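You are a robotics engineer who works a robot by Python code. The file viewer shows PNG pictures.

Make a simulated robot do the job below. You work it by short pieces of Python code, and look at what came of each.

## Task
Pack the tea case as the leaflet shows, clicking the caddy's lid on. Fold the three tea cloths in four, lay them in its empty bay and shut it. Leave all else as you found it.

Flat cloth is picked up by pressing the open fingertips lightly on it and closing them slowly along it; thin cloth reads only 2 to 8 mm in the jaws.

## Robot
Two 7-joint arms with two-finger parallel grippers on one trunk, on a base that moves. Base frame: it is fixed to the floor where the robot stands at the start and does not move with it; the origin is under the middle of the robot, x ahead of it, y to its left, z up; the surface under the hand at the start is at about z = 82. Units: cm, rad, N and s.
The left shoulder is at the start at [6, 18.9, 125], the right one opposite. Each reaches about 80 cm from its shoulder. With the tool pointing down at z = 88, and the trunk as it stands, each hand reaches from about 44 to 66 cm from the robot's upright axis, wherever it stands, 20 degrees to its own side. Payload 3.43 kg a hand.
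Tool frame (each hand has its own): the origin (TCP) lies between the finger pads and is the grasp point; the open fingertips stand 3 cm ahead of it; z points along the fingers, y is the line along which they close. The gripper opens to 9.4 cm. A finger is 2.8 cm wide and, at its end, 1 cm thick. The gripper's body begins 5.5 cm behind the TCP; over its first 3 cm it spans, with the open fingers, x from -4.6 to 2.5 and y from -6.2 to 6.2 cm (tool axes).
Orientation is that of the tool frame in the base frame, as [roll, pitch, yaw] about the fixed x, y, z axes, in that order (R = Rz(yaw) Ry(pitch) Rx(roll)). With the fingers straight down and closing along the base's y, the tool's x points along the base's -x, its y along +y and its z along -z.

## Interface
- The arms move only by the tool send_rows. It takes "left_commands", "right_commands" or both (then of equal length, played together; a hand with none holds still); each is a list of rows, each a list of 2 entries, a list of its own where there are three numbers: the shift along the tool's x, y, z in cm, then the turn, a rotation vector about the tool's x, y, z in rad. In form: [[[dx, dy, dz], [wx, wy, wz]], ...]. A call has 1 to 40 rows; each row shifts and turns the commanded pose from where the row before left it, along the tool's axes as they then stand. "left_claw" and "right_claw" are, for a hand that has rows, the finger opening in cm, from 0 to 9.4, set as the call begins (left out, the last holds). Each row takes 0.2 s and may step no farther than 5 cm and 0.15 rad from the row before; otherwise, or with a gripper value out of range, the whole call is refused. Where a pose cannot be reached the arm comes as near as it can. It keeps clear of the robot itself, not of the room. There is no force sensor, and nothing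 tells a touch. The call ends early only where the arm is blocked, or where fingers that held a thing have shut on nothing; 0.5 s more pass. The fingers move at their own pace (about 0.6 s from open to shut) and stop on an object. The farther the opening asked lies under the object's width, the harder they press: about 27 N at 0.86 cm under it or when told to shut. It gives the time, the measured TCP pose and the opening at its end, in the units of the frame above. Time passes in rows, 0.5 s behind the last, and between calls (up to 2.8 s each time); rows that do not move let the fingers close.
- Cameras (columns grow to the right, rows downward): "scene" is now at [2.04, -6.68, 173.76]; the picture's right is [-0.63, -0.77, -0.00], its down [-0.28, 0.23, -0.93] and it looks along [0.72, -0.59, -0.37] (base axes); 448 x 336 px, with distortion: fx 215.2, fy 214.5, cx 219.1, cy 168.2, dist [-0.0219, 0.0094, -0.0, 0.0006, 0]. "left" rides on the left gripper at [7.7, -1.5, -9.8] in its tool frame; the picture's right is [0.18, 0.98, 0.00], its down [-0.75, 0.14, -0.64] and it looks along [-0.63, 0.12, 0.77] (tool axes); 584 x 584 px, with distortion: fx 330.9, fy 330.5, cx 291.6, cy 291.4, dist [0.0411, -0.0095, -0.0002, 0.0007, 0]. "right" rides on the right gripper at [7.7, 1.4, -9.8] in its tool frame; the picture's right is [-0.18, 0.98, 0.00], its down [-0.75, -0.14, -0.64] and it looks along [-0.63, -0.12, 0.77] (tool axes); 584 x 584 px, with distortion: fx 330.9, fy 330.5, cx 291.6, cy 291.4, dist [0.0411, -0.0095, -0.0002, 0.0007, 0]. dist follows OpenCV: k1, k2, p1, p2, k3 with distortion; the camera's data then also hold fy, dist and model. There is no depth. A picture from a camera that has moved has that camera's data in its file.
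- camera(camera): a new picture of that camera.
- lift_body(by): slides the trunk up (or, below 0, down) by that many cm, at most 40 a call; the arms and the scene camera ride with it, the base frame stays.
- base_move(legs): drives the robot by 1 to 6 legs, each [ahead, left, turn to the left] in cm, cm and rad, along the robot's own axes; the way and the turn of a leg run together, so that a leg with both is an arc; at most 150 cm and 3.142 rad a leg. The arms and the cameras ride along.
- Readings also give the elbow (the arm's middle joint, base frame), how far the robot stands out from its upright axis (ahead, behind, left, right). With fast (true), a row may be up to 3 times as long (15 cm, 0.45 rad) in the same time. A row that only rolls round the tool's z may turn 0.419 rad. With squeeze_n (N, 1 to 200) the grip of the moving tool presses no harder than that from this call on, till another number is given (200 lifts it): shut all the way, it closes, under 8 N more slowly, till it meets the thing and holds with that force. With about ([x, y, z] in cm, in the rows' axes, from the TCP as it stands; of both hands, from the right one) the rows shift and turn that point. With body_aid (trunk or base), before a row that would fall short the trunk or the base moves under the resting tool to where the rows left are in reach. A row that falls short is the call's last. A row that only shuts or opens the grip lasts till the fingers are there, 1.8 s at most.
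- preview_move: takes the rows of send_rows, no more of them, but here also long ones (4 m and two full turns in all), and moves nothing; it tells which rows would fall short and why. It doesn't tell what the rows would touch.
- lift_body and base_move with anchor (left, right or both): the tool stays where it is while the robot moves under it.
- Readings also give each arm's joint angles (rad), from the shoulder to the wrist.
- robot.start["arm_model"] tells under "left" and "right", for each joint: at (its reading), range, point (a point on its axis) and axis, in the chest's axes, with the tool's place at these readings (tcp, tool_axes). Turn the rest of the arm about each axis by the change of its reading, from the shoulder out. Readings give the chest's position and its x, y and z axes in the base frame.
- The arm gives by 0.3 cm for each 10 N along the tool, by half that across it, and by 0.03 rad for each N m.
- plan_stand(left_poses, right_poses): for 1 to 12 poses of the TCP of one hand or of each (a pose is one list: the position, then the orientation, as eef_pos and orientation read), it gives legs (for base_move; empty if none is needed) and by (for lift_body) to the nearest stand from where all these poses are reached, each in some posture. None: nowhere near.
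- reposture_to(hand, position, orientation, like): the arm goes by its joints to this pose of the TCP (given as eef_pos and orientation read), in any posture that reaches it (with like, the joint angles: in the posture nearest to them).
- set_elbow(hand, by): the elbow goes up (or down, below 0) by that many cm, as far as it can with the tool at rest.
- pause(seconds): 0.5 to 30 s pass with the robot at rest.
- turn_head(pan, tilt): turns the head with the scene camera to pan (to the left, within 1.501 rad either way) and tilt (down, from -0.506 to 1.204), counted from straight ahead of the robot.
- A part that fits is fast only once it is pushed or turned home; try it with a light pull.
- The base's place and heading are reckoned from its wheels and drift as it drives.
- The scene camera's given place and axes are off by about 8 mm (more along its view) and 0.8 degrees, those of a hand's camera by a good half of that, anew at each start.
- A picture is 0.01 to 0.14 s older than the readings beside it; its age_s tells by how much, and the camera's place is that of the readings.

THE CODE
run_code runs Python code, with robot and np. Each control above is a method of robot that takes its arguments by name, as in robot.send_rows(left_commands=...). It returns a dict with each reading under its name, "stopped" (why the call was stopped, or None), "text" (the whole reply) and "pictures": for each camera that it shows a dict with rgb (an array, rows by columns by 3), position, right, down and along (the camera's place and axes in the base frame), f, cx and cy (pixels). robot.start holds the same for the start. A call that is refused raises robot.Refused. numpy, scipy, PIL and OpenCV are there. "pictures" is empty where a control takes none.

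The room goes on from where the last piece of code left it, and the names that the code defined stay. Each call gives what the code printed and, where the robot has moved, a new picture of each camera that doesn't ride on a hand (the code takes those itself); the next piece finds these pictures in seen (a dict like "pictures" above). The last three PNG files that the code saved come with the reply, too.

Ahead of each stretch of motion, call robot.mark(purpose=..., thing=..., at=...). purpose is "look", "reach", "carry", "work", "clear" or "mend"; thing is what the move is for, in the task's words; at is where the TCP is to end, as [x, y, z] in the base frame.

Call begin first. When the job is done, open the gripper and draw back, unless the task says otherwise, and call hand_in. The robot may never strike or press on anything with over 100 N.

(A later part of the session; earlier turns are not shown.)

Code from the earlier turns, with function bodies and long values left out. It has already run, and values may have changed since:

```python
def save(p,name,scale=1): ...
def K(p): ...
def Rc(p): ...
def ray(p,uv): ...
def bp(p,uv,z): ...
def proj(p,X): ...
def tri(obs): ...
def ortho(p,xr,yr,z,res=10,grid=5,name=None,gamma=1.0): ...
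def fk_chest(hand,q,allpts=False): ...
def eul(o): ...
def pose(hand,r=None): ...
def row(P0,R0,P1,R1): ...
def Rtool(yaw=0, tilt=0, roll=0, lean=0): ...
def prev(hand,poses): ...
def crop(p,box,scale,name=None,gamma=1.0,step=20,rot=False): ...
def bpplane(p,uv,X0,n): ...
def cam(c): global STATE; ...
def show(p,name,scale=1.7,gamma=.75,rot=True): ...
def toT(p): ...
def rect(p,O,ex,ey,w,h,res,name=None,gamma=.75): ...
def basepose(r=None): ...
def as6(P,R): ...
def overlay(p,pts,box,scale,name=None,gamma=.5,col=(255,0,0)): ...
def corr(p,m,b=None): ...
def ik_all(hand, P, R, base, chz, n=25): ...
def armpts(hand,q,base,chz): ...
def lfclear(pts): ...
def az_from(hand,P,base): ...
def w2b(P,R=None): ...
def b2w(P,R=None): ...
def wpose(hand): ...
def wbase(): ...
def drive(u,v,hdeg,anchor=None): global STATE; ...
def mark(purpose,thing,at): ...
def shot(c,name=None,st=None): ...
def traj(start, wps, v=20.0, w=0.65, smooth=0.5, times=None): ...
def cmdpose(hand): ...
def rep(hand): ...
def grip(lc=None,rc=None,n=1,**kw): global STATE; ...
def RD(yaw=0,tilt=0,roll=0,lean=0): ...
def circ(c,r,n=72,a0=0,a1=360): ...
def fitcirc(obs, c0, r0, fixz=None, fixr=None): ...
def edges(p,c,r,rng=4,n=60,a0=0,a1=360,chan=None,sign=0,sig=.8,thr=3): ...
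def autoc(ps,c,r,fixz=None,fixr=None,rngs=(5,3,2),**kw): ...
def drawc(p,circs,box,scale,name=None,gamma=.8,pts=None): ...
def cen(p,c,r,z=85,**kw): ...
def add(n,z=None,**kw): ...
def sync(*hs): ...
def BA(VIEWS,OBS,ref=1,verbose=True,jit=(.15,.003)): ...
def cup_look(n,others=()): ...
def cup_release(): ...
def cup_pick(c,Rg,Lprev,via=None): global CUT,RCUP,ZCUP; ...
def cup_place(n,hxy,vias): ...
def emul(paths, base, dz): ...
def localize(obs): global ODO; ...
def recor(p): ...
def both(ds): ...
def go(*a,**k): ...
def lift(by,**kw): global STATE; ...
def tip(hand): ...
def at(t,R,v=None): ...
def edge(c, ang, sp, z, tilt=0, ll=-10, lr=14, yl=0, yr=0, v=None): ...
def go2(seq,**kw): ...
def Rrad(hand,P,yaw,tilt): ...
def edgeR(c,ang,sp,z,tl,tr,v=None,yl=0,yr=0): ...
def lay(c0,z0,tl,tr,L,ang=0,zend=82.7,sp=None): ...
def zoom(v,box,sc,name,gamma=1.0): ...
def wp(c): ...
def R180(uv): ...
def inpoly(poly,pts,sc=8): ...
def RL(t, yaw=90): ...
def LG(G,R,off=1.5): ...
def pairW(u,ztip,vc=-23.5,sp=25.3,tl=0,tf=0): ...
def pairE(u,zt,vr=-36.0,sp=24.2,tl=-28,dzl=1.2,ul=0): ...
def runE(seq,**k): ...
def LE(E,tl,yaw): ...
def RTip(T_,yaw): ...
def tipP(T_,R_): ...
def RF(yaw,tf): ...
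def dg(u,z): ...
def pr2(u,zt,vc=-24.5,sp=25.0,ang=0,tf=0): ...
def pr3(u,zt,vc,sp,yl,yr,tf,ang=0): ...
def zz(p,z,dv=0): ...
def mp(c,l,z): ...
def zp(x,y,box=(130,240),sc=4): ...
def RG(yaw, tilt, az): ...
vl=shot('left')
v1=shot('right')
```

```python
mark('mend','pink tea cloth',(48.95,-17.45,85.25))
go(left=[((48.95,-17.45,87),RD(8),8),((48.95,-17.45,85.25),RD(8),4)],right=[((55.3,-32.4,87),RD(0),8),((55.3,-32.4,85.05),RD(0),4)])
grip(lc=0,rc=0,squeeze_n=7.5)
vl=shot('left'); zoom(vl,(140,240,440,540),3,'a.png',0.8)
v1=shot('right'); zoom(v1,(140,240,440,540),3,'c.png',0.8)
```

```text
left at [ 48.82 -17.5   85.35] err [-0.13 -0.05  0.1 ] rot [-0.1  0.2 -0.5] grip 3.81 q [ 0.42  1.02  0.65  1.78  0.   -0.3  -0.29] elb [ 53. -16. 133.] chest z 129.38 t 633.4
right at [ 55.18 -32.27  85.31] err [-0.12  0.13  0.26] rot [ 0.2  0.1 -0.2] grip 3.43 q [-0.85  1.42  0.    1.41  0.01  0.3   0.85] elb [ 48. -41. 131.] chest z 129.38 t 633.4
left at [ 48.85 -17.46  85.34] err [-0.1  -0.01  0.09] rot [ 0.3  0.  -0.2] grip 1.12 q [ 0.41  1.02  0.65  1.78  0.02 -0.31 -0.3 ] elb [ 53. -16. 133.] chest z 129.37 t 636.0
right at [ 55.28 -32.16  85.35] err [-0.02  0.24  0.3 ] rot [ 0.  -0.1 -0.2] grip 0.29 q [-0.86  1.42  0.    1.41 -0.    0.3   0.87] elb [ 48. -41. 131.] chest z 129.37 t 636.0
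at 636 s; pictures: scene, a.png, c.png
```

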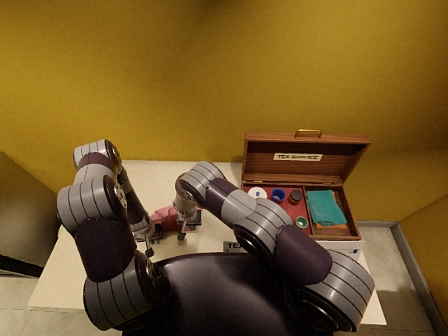

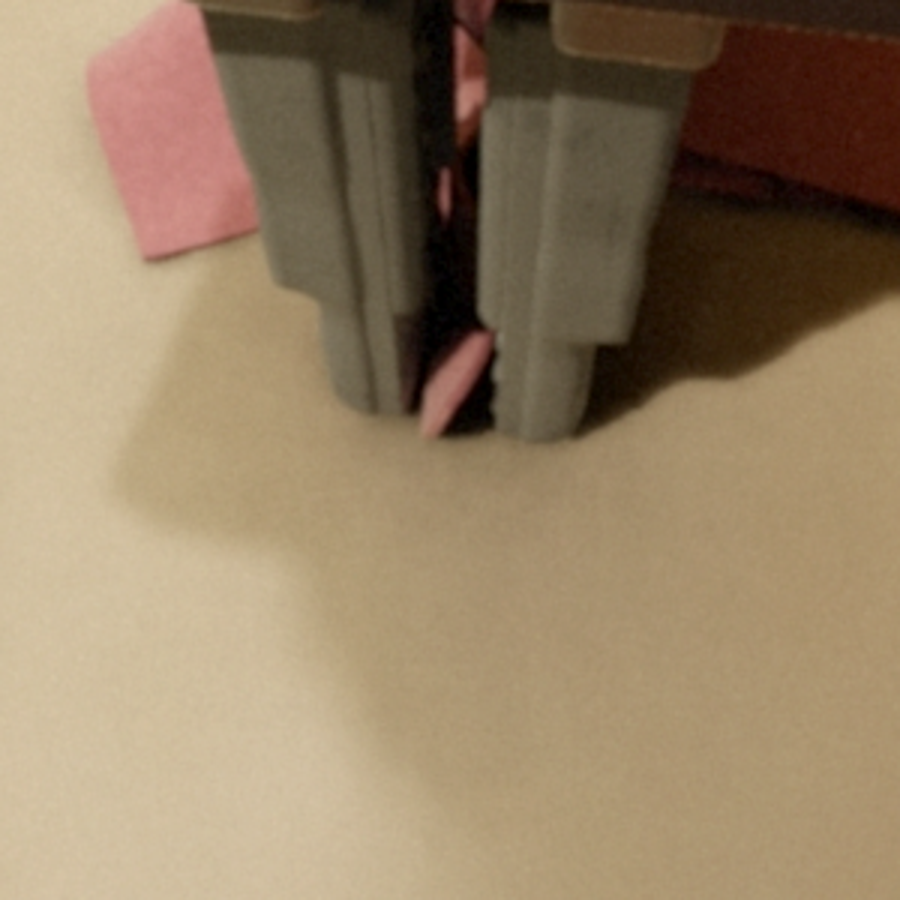

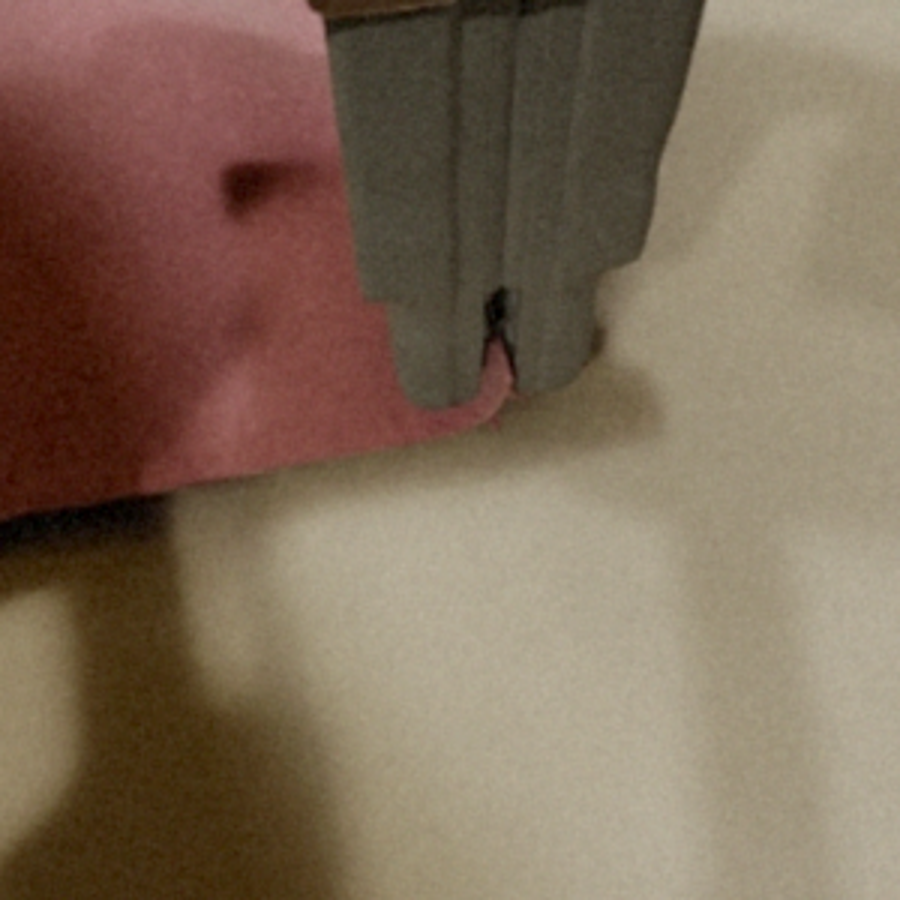

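```python
mark('mend','pink tea cloth',(50,-13,92))
go(left=[((48.95,-17.45,85.6),RD(8),2)],right=[((55.3,-32.4,85.45),RD(0),2)],lc=0,rc=0,hold=3,squeeze_n=40)
go(left=[((49,-17,88),RD(5),6),((50.5,-13.5,92.5),RD(-30),9)],right=[((55.2,-32.4,87.5),RD(0),6),((54.5,-32.4,91.5),RD(0),9)],w=.8)
vl=shot('left'); show(vl,'a.png',1.5)
v1=shot('right'); show(v1,'c.png',1.5)
```

```text
left at [ 48.87 -17.48  85.61] err [-0.08 -0.03  0.01] rot [-0.2  0.1 -0.1] grip 0.24 q [ 0.42  1.01  0.65  1.79 -0.01 -0.3  -0.27] elb [ 53. -16. 133.] chest z 129.38 t 637.5
right at [ 55.2  -32.32  85.5 ] err [-0.1   0.08  0.05] rot [-0.1 -0.1 -0.2] grip 0.26 q [-0.86  1.41  0.    1.42 -0.01  0.3   0.87] elb [ 48. -41. 131.] chest z 129.38 t 637.5
left at [ 50.46 -13.48  92.52] err [-0.04  0.02  0.02] rot [-0.2  0.1 -0.3] grip 0.24 q [ 0.52  0.79  0.57  1.91 -0.01 -0.13 -1.04] elb [ 50. -14. 140.] chest z 129.39 t 639.9
right at [ 54.43 -32.28  91.58] err [-0.07  0.12  0.08] rot [ 0.  -0.1 -0.2] grip 0.26 q [-0.87  1.22  0.02  1.59 -0.    0.31  0.88] elb [ 47. -41. 137.] chest z 129.39 t 639.9
at 640 s; pictures: scene, a.png, c.png
```

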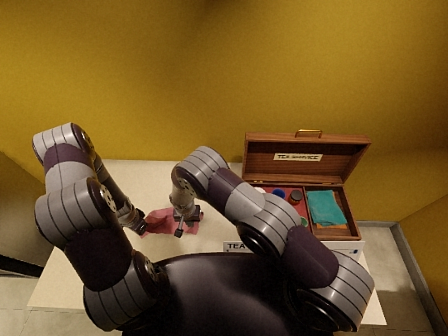

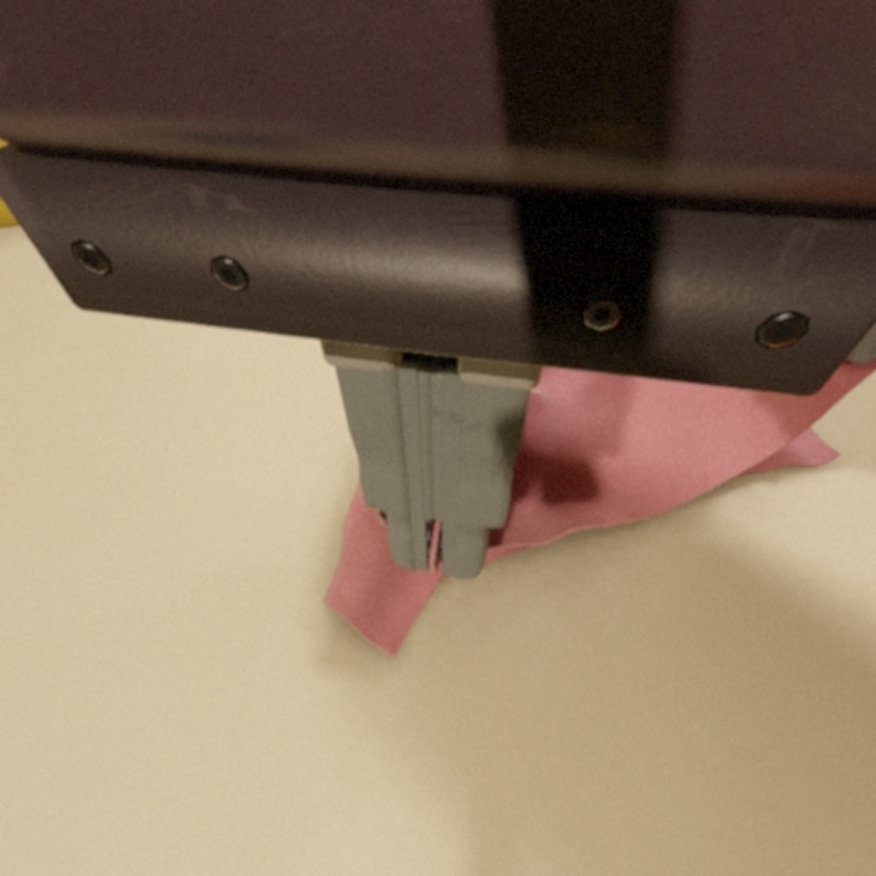

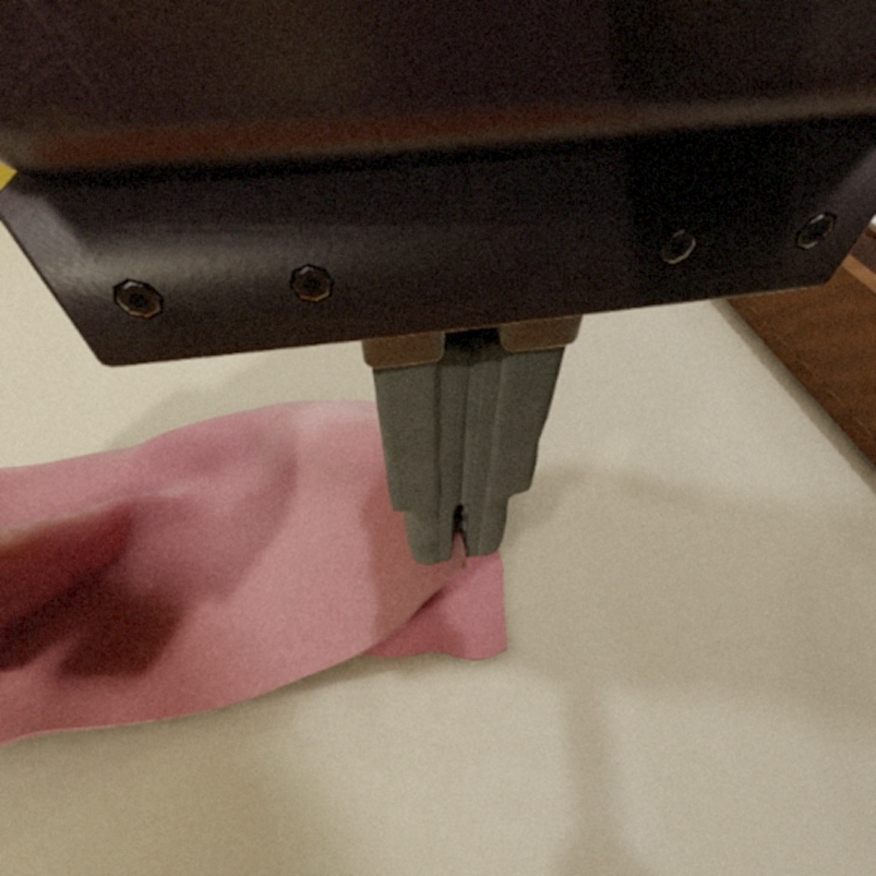

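```python
seq=[pr3(55,95,-21.5,23,-50,5,3),pr3(58,103,-21.5,25,-60,10,10),pr3(57,109.8,-21.5,25.3,-65,12,18)]
mark('mend','pink tea cloth',seq[-1][1][0])
runE(seq,v=14,w=.7)
vl=shot('left'); show(vl,'a.png',1.5)
v1=shot('right'); show(v1,'c.png',1.5)
vs=shot('scene'); crop(vs,(100,150,240,260),7,'b.png',0.8)
```

```text
left at [ 56.17  -8.92 112.63] err [ 0.1  -0.07 -0.02] rot [-0.1  0.2 -0.2] grip 0.24 q [ 0.67  0.58 -0.26  2.47 -2.02 -0.22  0.25] elb [ 40. -17. 157.] chest z 129.4 t 642.8
right at [ 56.04 -34.03 112.73] err [-0.03  0.12  0.08] rot [-0.2  0.4  0.1] grip 0.26 q [-0.93  0.6   0.02  1.95 -0.6   0.45  1.25] elb [ 39. -48. 153.] chest z 129.4 t 642.8
at 645 s; pictures: scene, a.png, c.png, b.png
```

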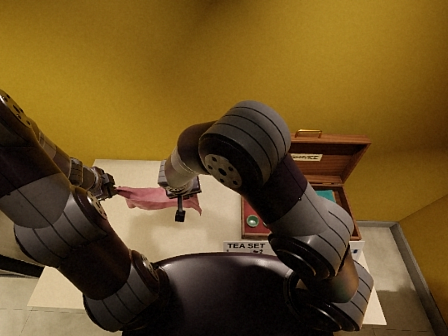

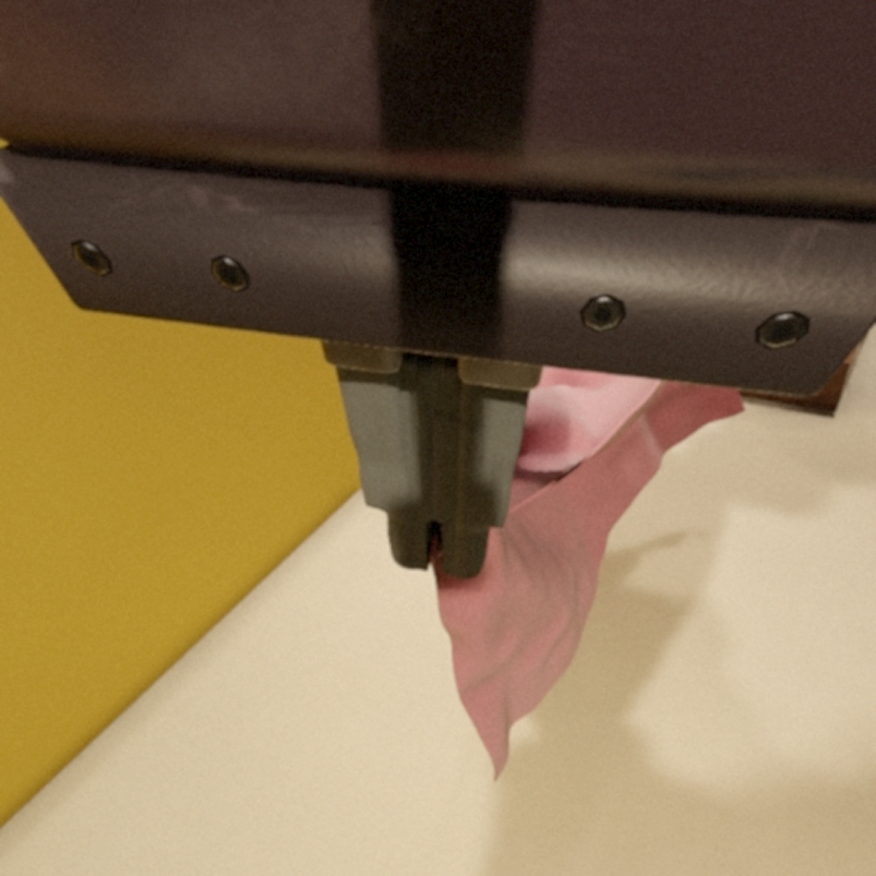

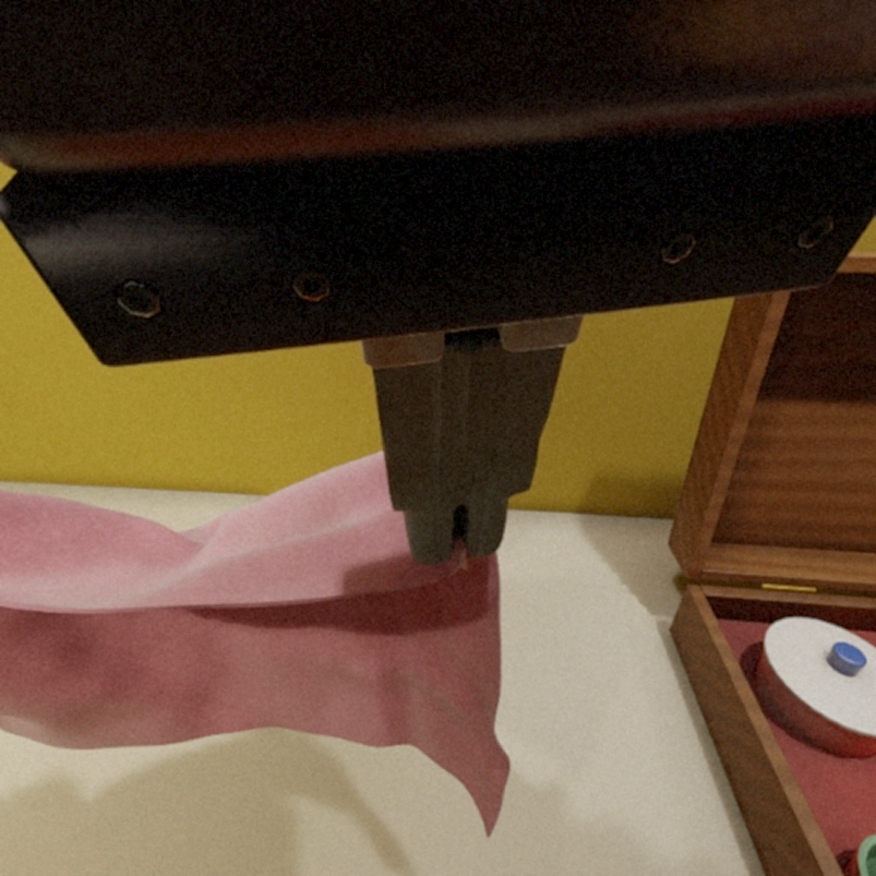

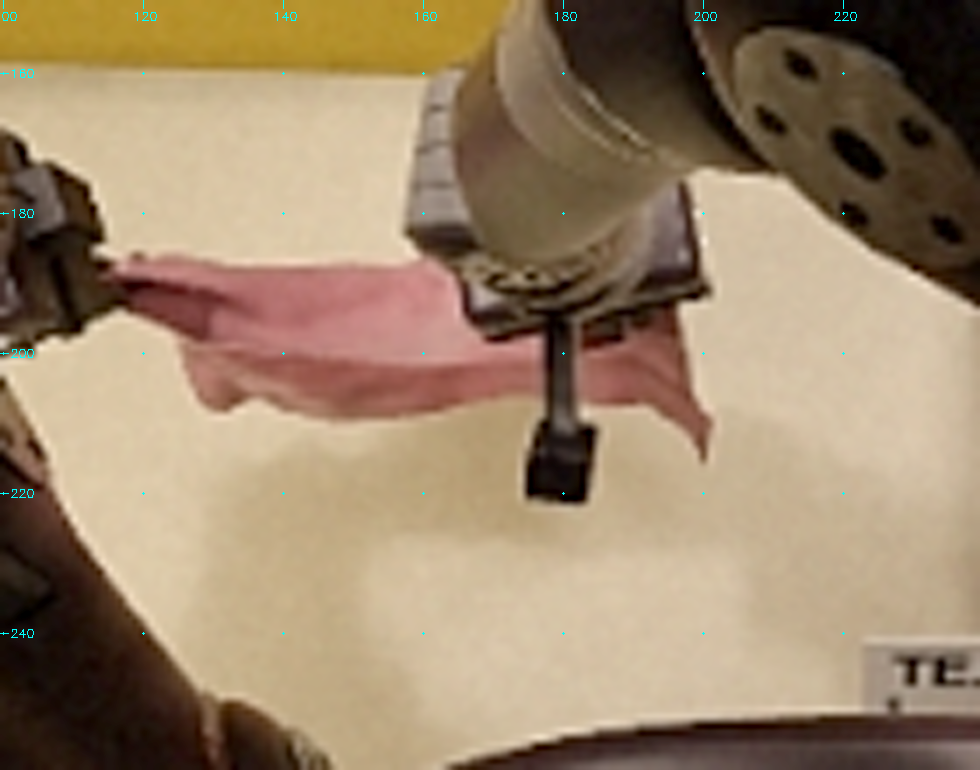

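```python
def p4(u,zt,vc=-24.5,sp=27.2,tl=25,tf=5,yl=-68,yr=8,du=0,dzl=0):
    return tipP((u+du,vc+sp/2,zt+dzl),RG(yl,tl,yl)),tipP((u,vc-sp/2,zt),RF(yr,tf))
seq=[p4(51,109.5,tl=28,tf=5),p4(51.5,106.3,tl=28,tf=5),p4(56.5,101,tl=25,tf=5),p4(62.5,96.3,tl=20,tf=8),p4(66,94.8,tl=18,tf=10)]
runE(seq,dry=True)
mark('mend','pink tea cloth',seq[0][1][0])
runE(seq[:1],v=9,w=.5)
vl=shot('left'); show(vl,'a.png',1.5)
v1=shot('right'); show(v1,'c.png',1.5)
vs=shot('scene'); crop(vs,(100,160,240,270),7,'b.png',0.8)
```

```text
PREVIEW 12 rows: every row is in reach
left at [ 50.54  -9.67 112.19] err [ 0.07 -0.07  0.04] rot [-0.4  0.2 -0.6] grip 0.26 q [ 0.92  0.7  -0.23  2.31 -2.51 -0.75  0.48] elb [ 39. -11. 154.] chest z 129.4 t 647.2
right at [ 50.63 -37.95 112.54] err [-0.11  0.15  0.05] rot [ 0.1  0.  -0.1] grip 0.26 q [-0.88  0.51  0.03  2.11 -0.15  0.44  0.89] elb [ 39. -51. 155.] chest z 129.4 t 647.2
at 648 s; pictures: scene, a.png, c.png, b.png
```

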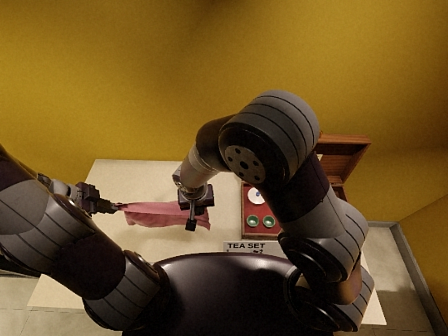

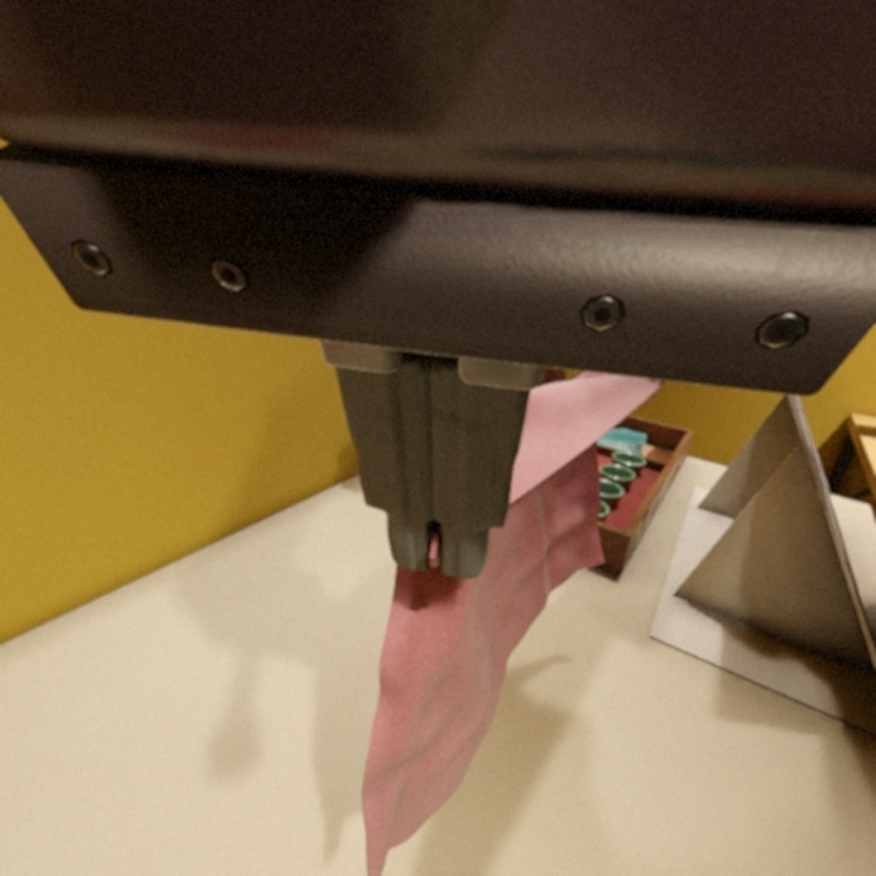

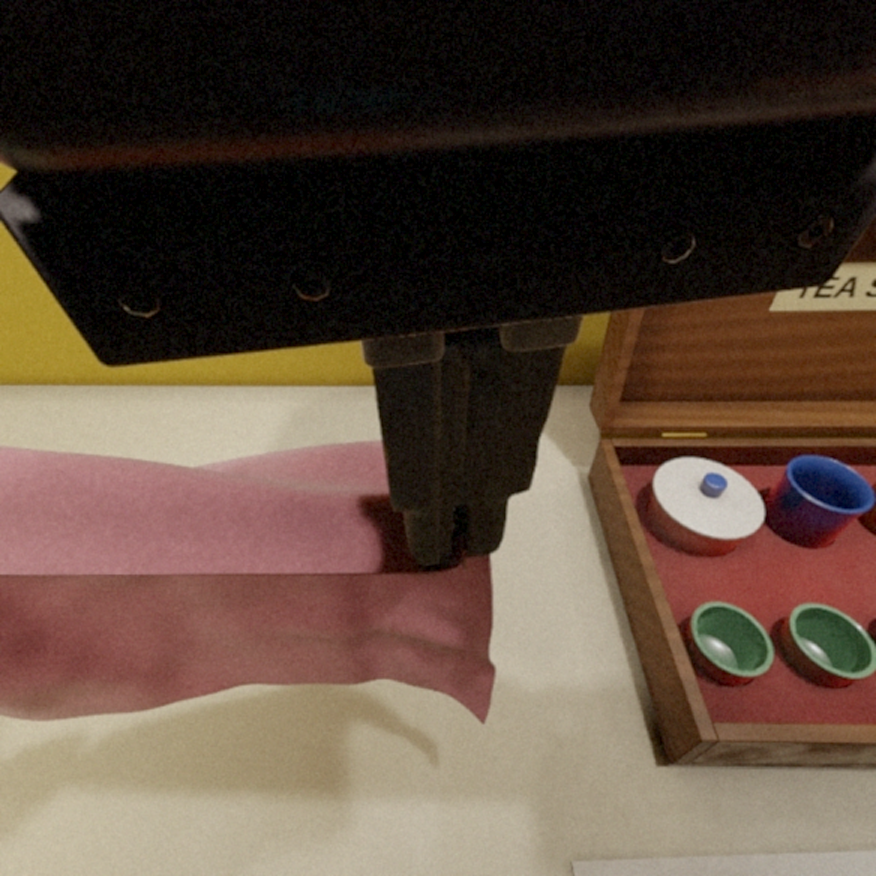

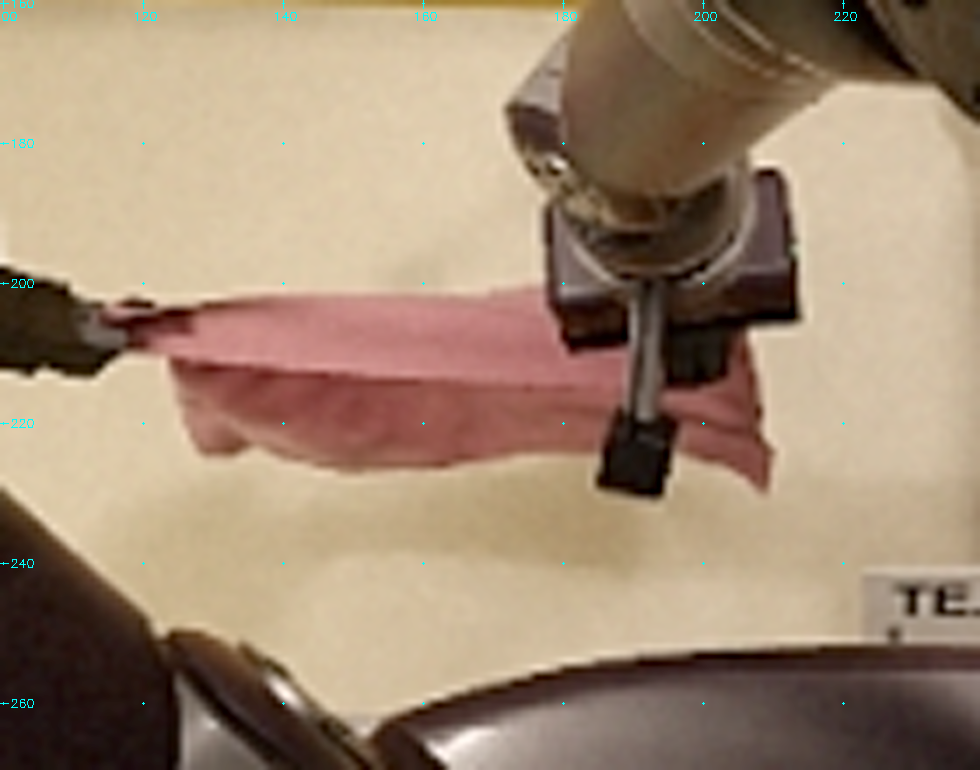

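```python
seq=[p4(49.8,106,tl=28,tf=5),p4(54.5,101,tl=25,tf=5),p4(60,96,tl=20,tf=6),p4(64,93.5,tl=18,tf=8)]
mark('work','pink tea cloth',seq[-1][1][0])
runE(seq,v=11,w=.5)
vl=shot('left'); ortho(vl,(46,72),(-44,-4),82.3,res=24,grid=2,name='a.png',gamma=0.8)
v1=shot('right'); ortho(v1,(46,72),(-44,-4),82.3,res=24,grid=2,name='c.png',gamma=0.8)
vs=shot('scene'); ortho(vs,(46,72),(-44,-4),82.3,res=24,grid=2,name='b.png',gamma=0.8)
```

```text
left at [ 63.65 -10.2   96.35] err [-0.   -0.16 -0.  ] rot [-0.2  0.4 -0.4] grip 0.26 q [ 0.58  1.19 -0.17  1.82 -2.43 -0.48  0.7 ] elb [ 52. -11. 141.] chest z 129.4 t 651.1
right at [ 63.47 -37.91  96.46] err [-0.11  0.19 -0.01] rot [-0.   0.1 -0.1] grip 0.26 q [-0.67  1.06  0.09  1.61 -0.3   0.29  0.83] elb [ 50. -47. 141.] chest z 129.4 t 651.1
at 651 s; pictures: scene, a.png, c.png, b.png
```

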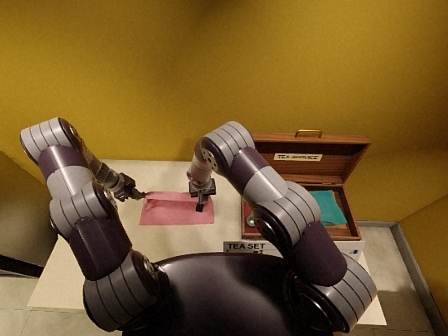

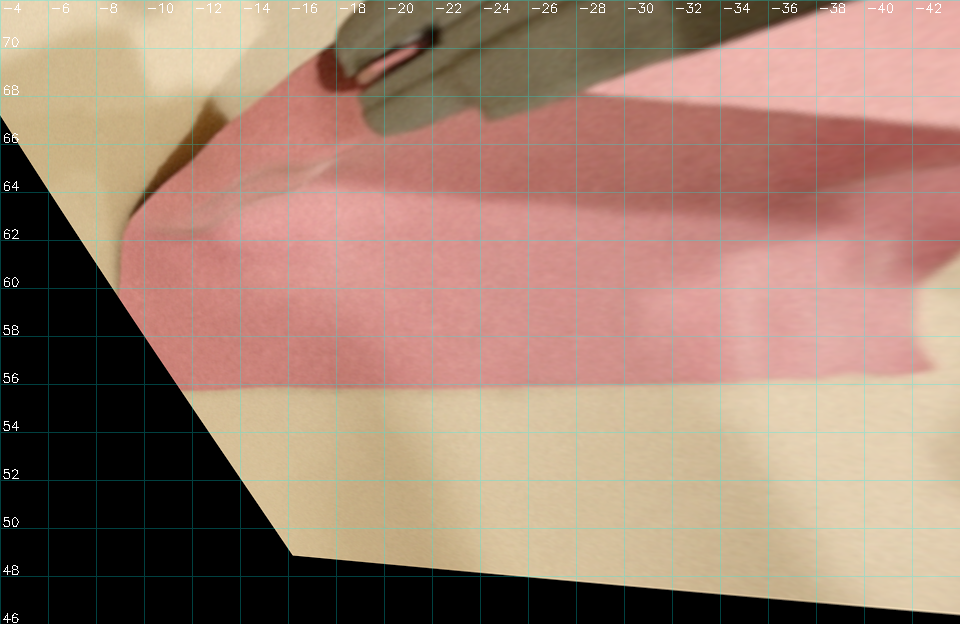

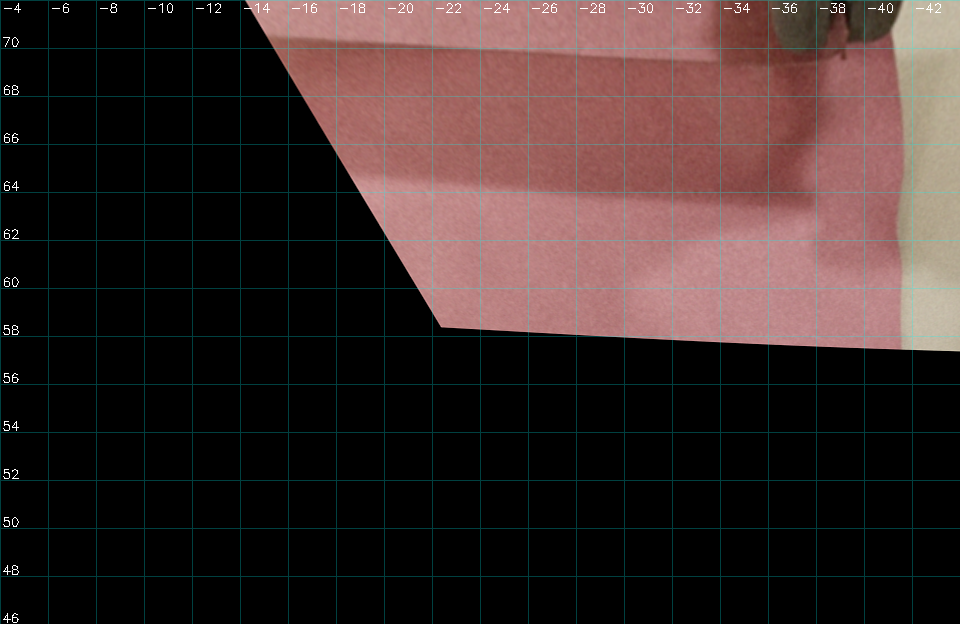

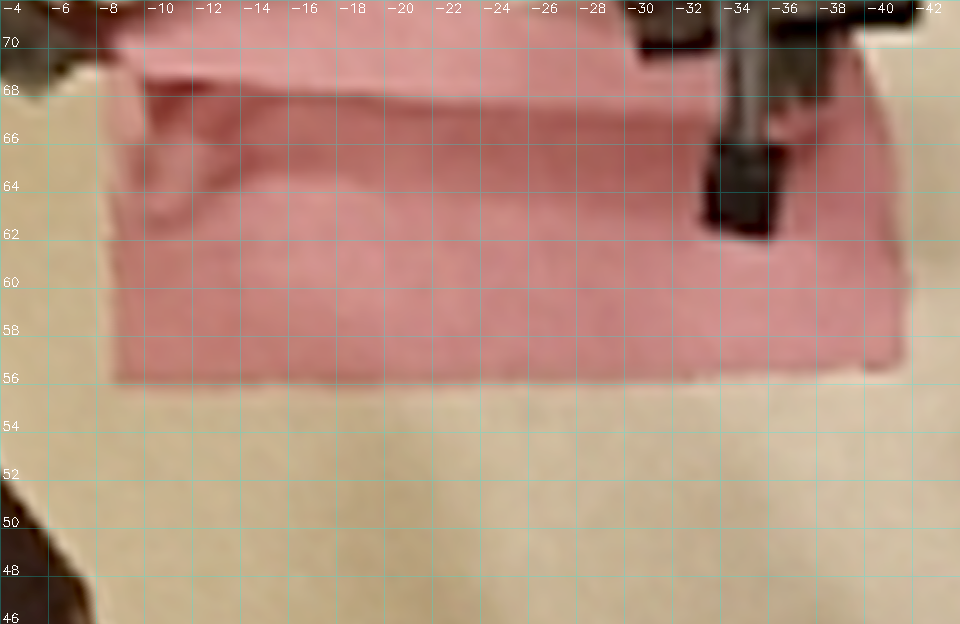

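```python
seq=[p4(61.5,91.5,vc=-24.9,sp=27.3,tl=16,tf=5,du=-0.8,yr=4),p4(59,88.3,vc=-25.1,sp=27.4,tl=14,tf=2,du=-1.6,yr=2),p4(58.2,85.8,vc=-25.2,sp=27.4,tl=12,tf=0,du=-1.9,yr=0)]
mark('work','pink tea cloth',seq[-1][1][0])
runE(seq,v=8,w=.5)
vl=shot('left'); zoom(vl,(150,240,520,584),3,'a.png',0.8)
v1=shot('right'); zoom(v1,(0,240,420,500),3,'c.png',0.8)
vs=shot('scene'); ortho(vs,(46,72),(-44,-4),82.3,res=24,grid=2,name='b.png',gamma=0.8)
```

```text
left at [ 56.04 -11.    88.74] err [-0.02 -0.08  0.01] rot [-0.4  0.2 -0.4] grip 0.26 q [ 0.63  1.21  0.08  1.86 -1.81 -0.21 -0.01] elb [ 52.  -9. 136.] chest z 129.4 t 653.5
right at [ 58.13 -38.76  88.81] err [-0.07  0.14  0.01] rot [-0.1 -0.   0. ] grip 0.26 q [-0.7   1.22  0.13  1.56 -0.01  0.23  0.71] elb [ 51. -45. 135.] chest z 129.4 t 653.5
at 654 s; pictures: scene, a.png, c.png, b.png
```

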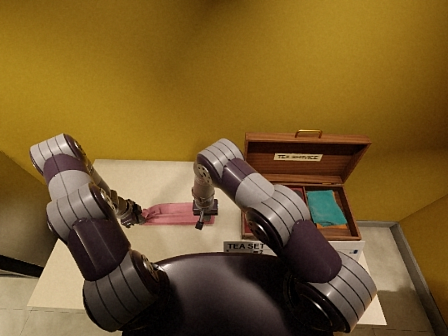

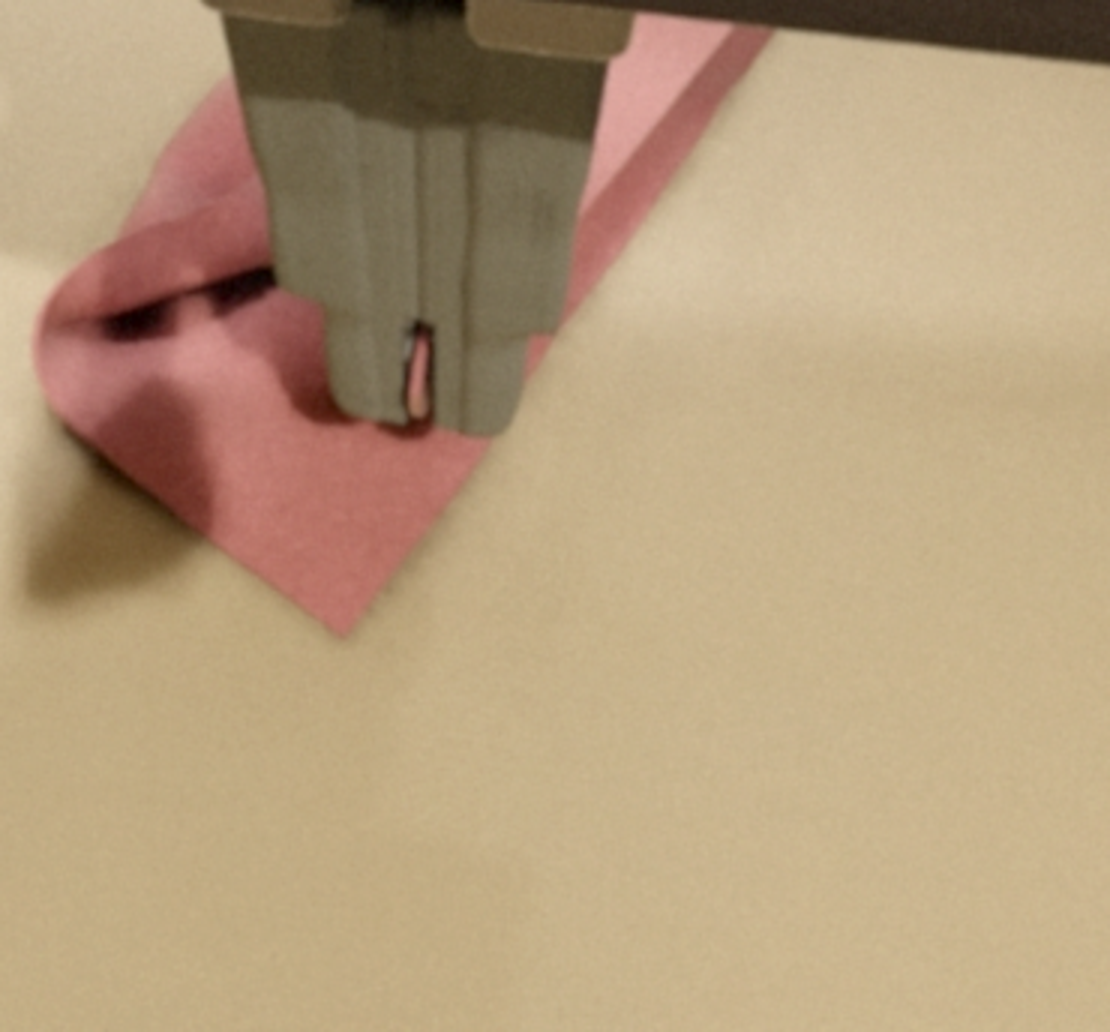

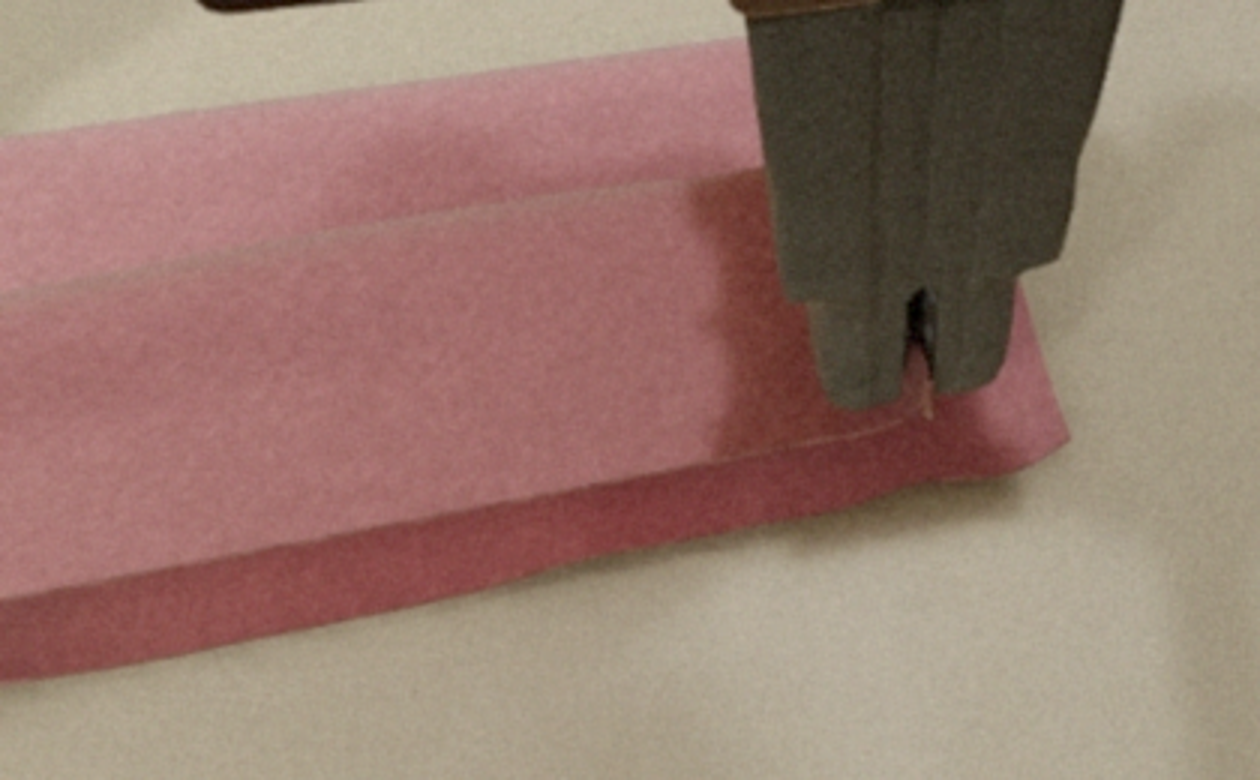

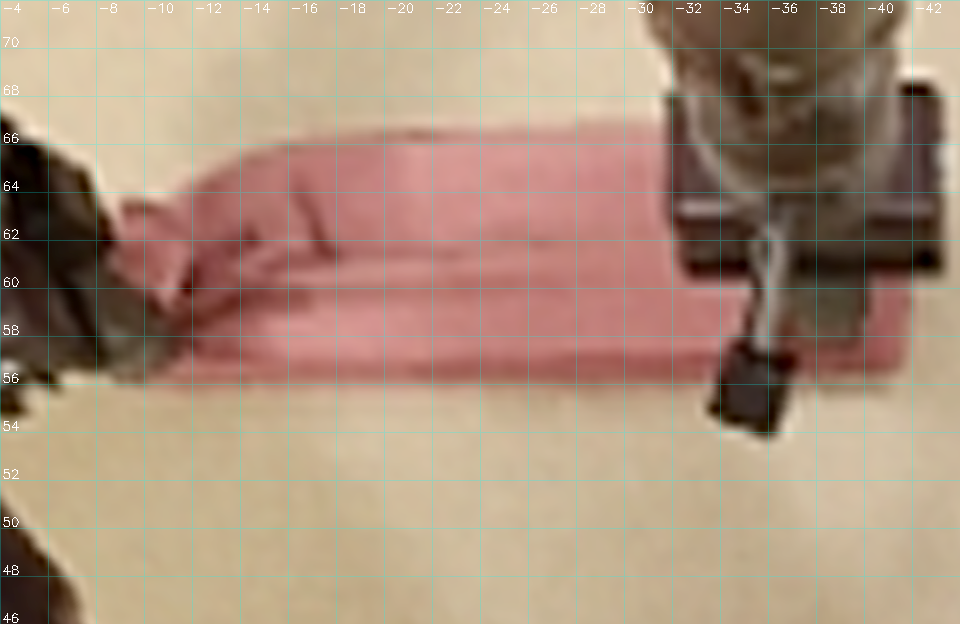

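```python
k=dict(vc=-25.2,sp=27.2,yr=0)
seq=[p4(60.5,91.5,tl=12,tf=2,du=-1.5,**k),p4(66,92.8,tl=12,tf=5,du=-1,**k),p4(69.5,90,tl=12,tf=6,du=-1,**k),p4(68,87.6,tl=12,tf=5,du=-1,**k),p4(63,85.6,tl=12,tf=2,du=-1.4,**k),p4(58.6,84.6,tl=12,tf=0,du=-1.8,**k)]
mark('work','pink tea cloth',seq[-1][1][0])
runE(seq,v=9,w=.5)
vl=shot('left'); zoom(vl,(150,240,520,584),3,'a.png',0.8)
v1=shot('right'); zoom(v1,(0,240,420,500),3,'c.png',0.8)
vs=shot('scene'); ortho(vs,(46,72),(-44,-4),82.3,res=24,grid=2,name='b.png',gamma=0.8)
```

```text
left at [ 56.49 -11.15  87.56] err [-0.08 -0.13  0.03] rot [ 0.1  0.3 -0.2] grip 0.24 q [ 0.61  1.21  0.16  1.78 -1.81 -0.21  0.  ] elb [ 52.  -9. 135.] chest z 129.4 t 658.7
right at [ 58.46 -38.61  87.69] err [-0.14  0.19  0.09] rot [-0.2 -0.3  0.2] grip 0.26 q [-0.7   1.24  0.17  1.49 -0.02  0.24  0.72] elb [ 51. -45. 134.] chest z 129.4 t 658.7
at 659 s; pictures: scene, a.png, c.png, b.png
```

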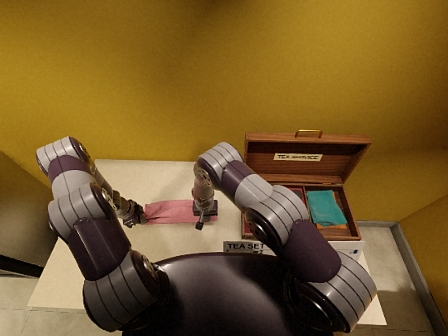

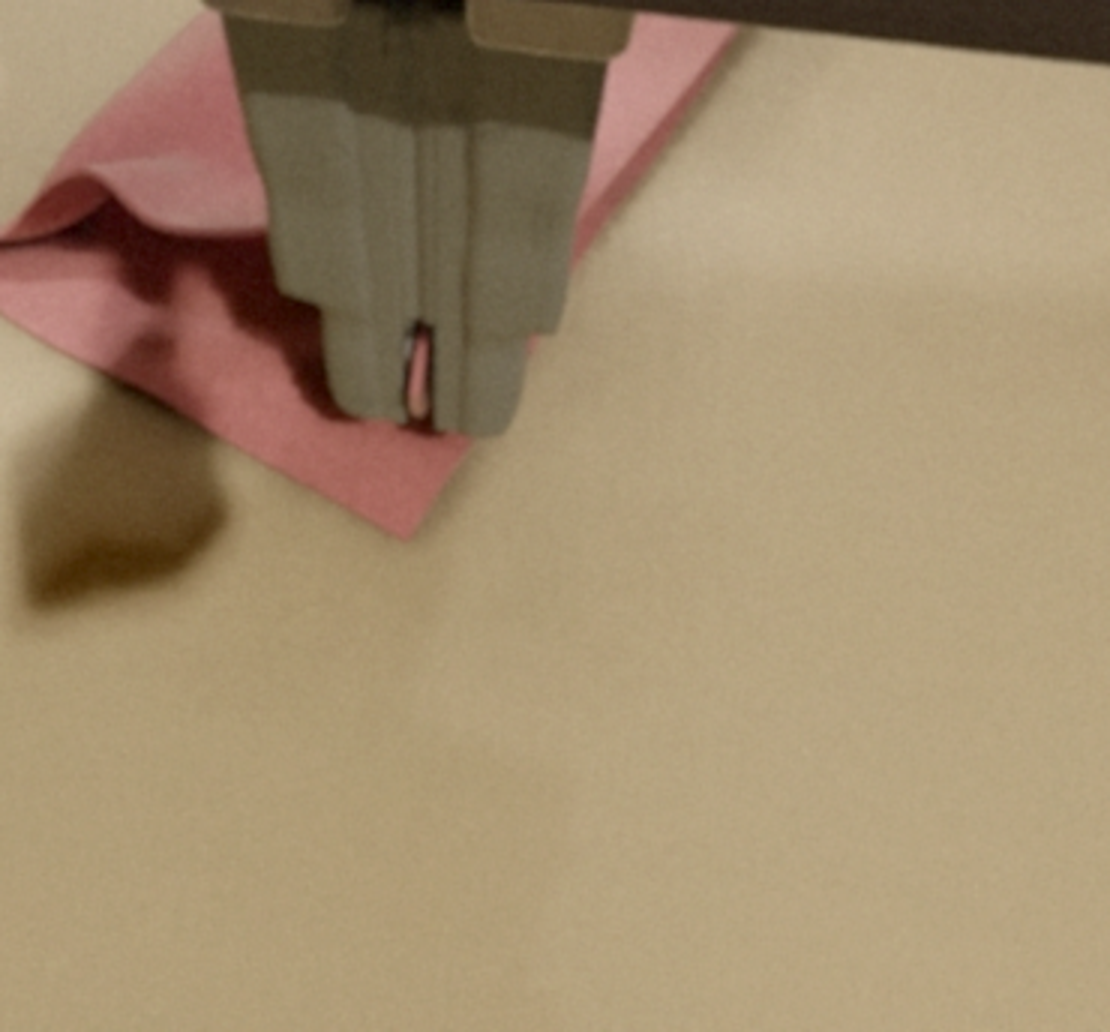

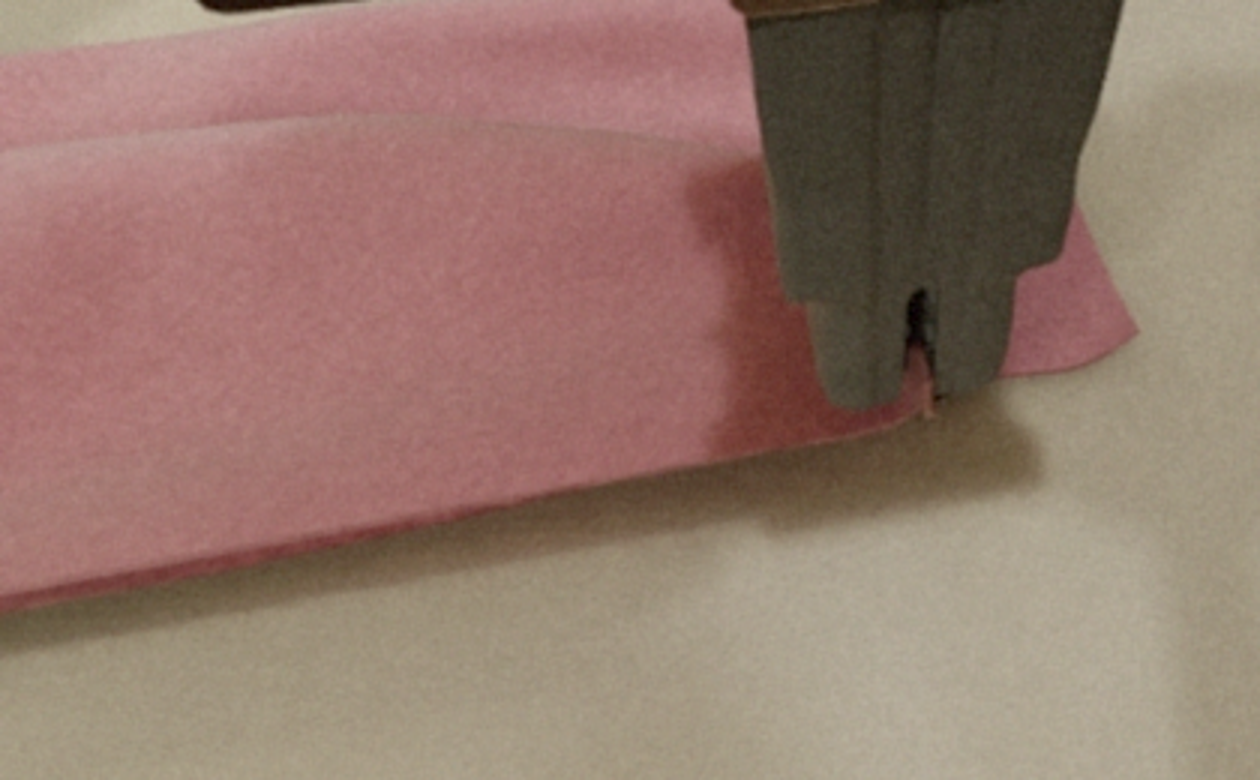

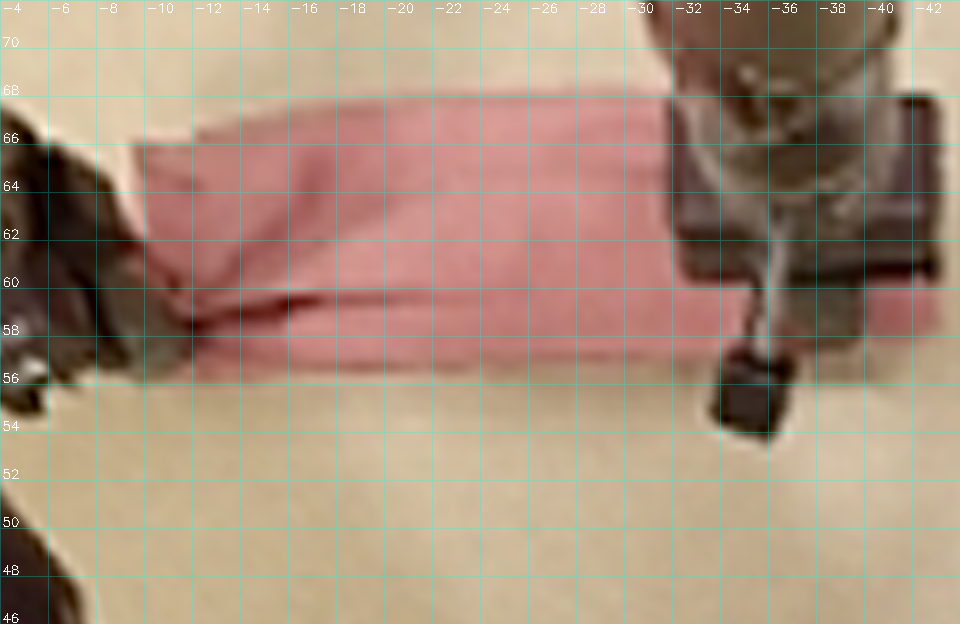

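```python
print('C1',np.round(bp(vl,R180((150+408/3,240+540/3)),82.3),2))
for p in [(540,345),(640,150),(735,40)]: print(' low edge',np.round(bp(vl,R180((150+p[0]/3,240+p[1]/3)),82.3),2))
print('C4',[np.round(bp(v1,R180((1138/3,240+332/3)),z),2) for z in (82.3,83)])
for p in [(1060,372),(1005,378),(0,612),(300,548)]: print(' low edge',np.round(bp(v1,R180((p[0]/3,240+p[1]/3)),82.3),2))
for p in [(0,596),(300,537),(600,487),(850,437),(928,415)]: print(' top edge',np.round(bp(v1,R180((p[0]/3,240+p[1]/3)),84.5),2))
for p in [(582,222),(650,135),(728,27)]: print(' top edge L',np.round(bp(vl,R180((150+p[0]/3,240+p[1]/3)),84.5),2))
print(np.round(tip('left'),2),np.round(tip('right'),2))
show(vl,'a.png',1.5); show(v1,'b.png',1.5)
```

```text
C1 [ 56.14 -10.08  82.3 ]
 low edge [ 56.24 -14.44  82.3 ]
 low edge [ 56.99 -20.73  82.3 ]
 low edge [ 56.81 -26.56  82.3 ]
C4 [array([ 58.89, -42.97,  82.3 ]), array([ 58.53, -42.69,  83.  ])]
 low edge [ 58.39 -41.44  82.3 ]
 low edge [ 58.44 -40.51  82.3 ]
 low edge [ 57.52 -25.74  82.3 ]
 low edge [ 57.65 -29.62  82.3 ]
 top edge [ 56.78 -27.33  84.5 ]
 top edge [ 56.84 -30.68  84.5 ]
 top edge [ 56.79 -34.37  84.5 ]
 top edge [ 56.89 -37.7   84.5 ]
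 top edge [ 57.01 -38.81  84.5 ]
 top edge L [ 56.21 -15.4   84.5 ]
 top edge L [ 56.22 -18.38  84.5 ]
 top edge L [ 56.34 -23.15  84.5 ]
[ 56.8 -11.6  84.6] [ 58.6 -38.8  84.6]
at 659 s; pictures: a.png, b.png
```

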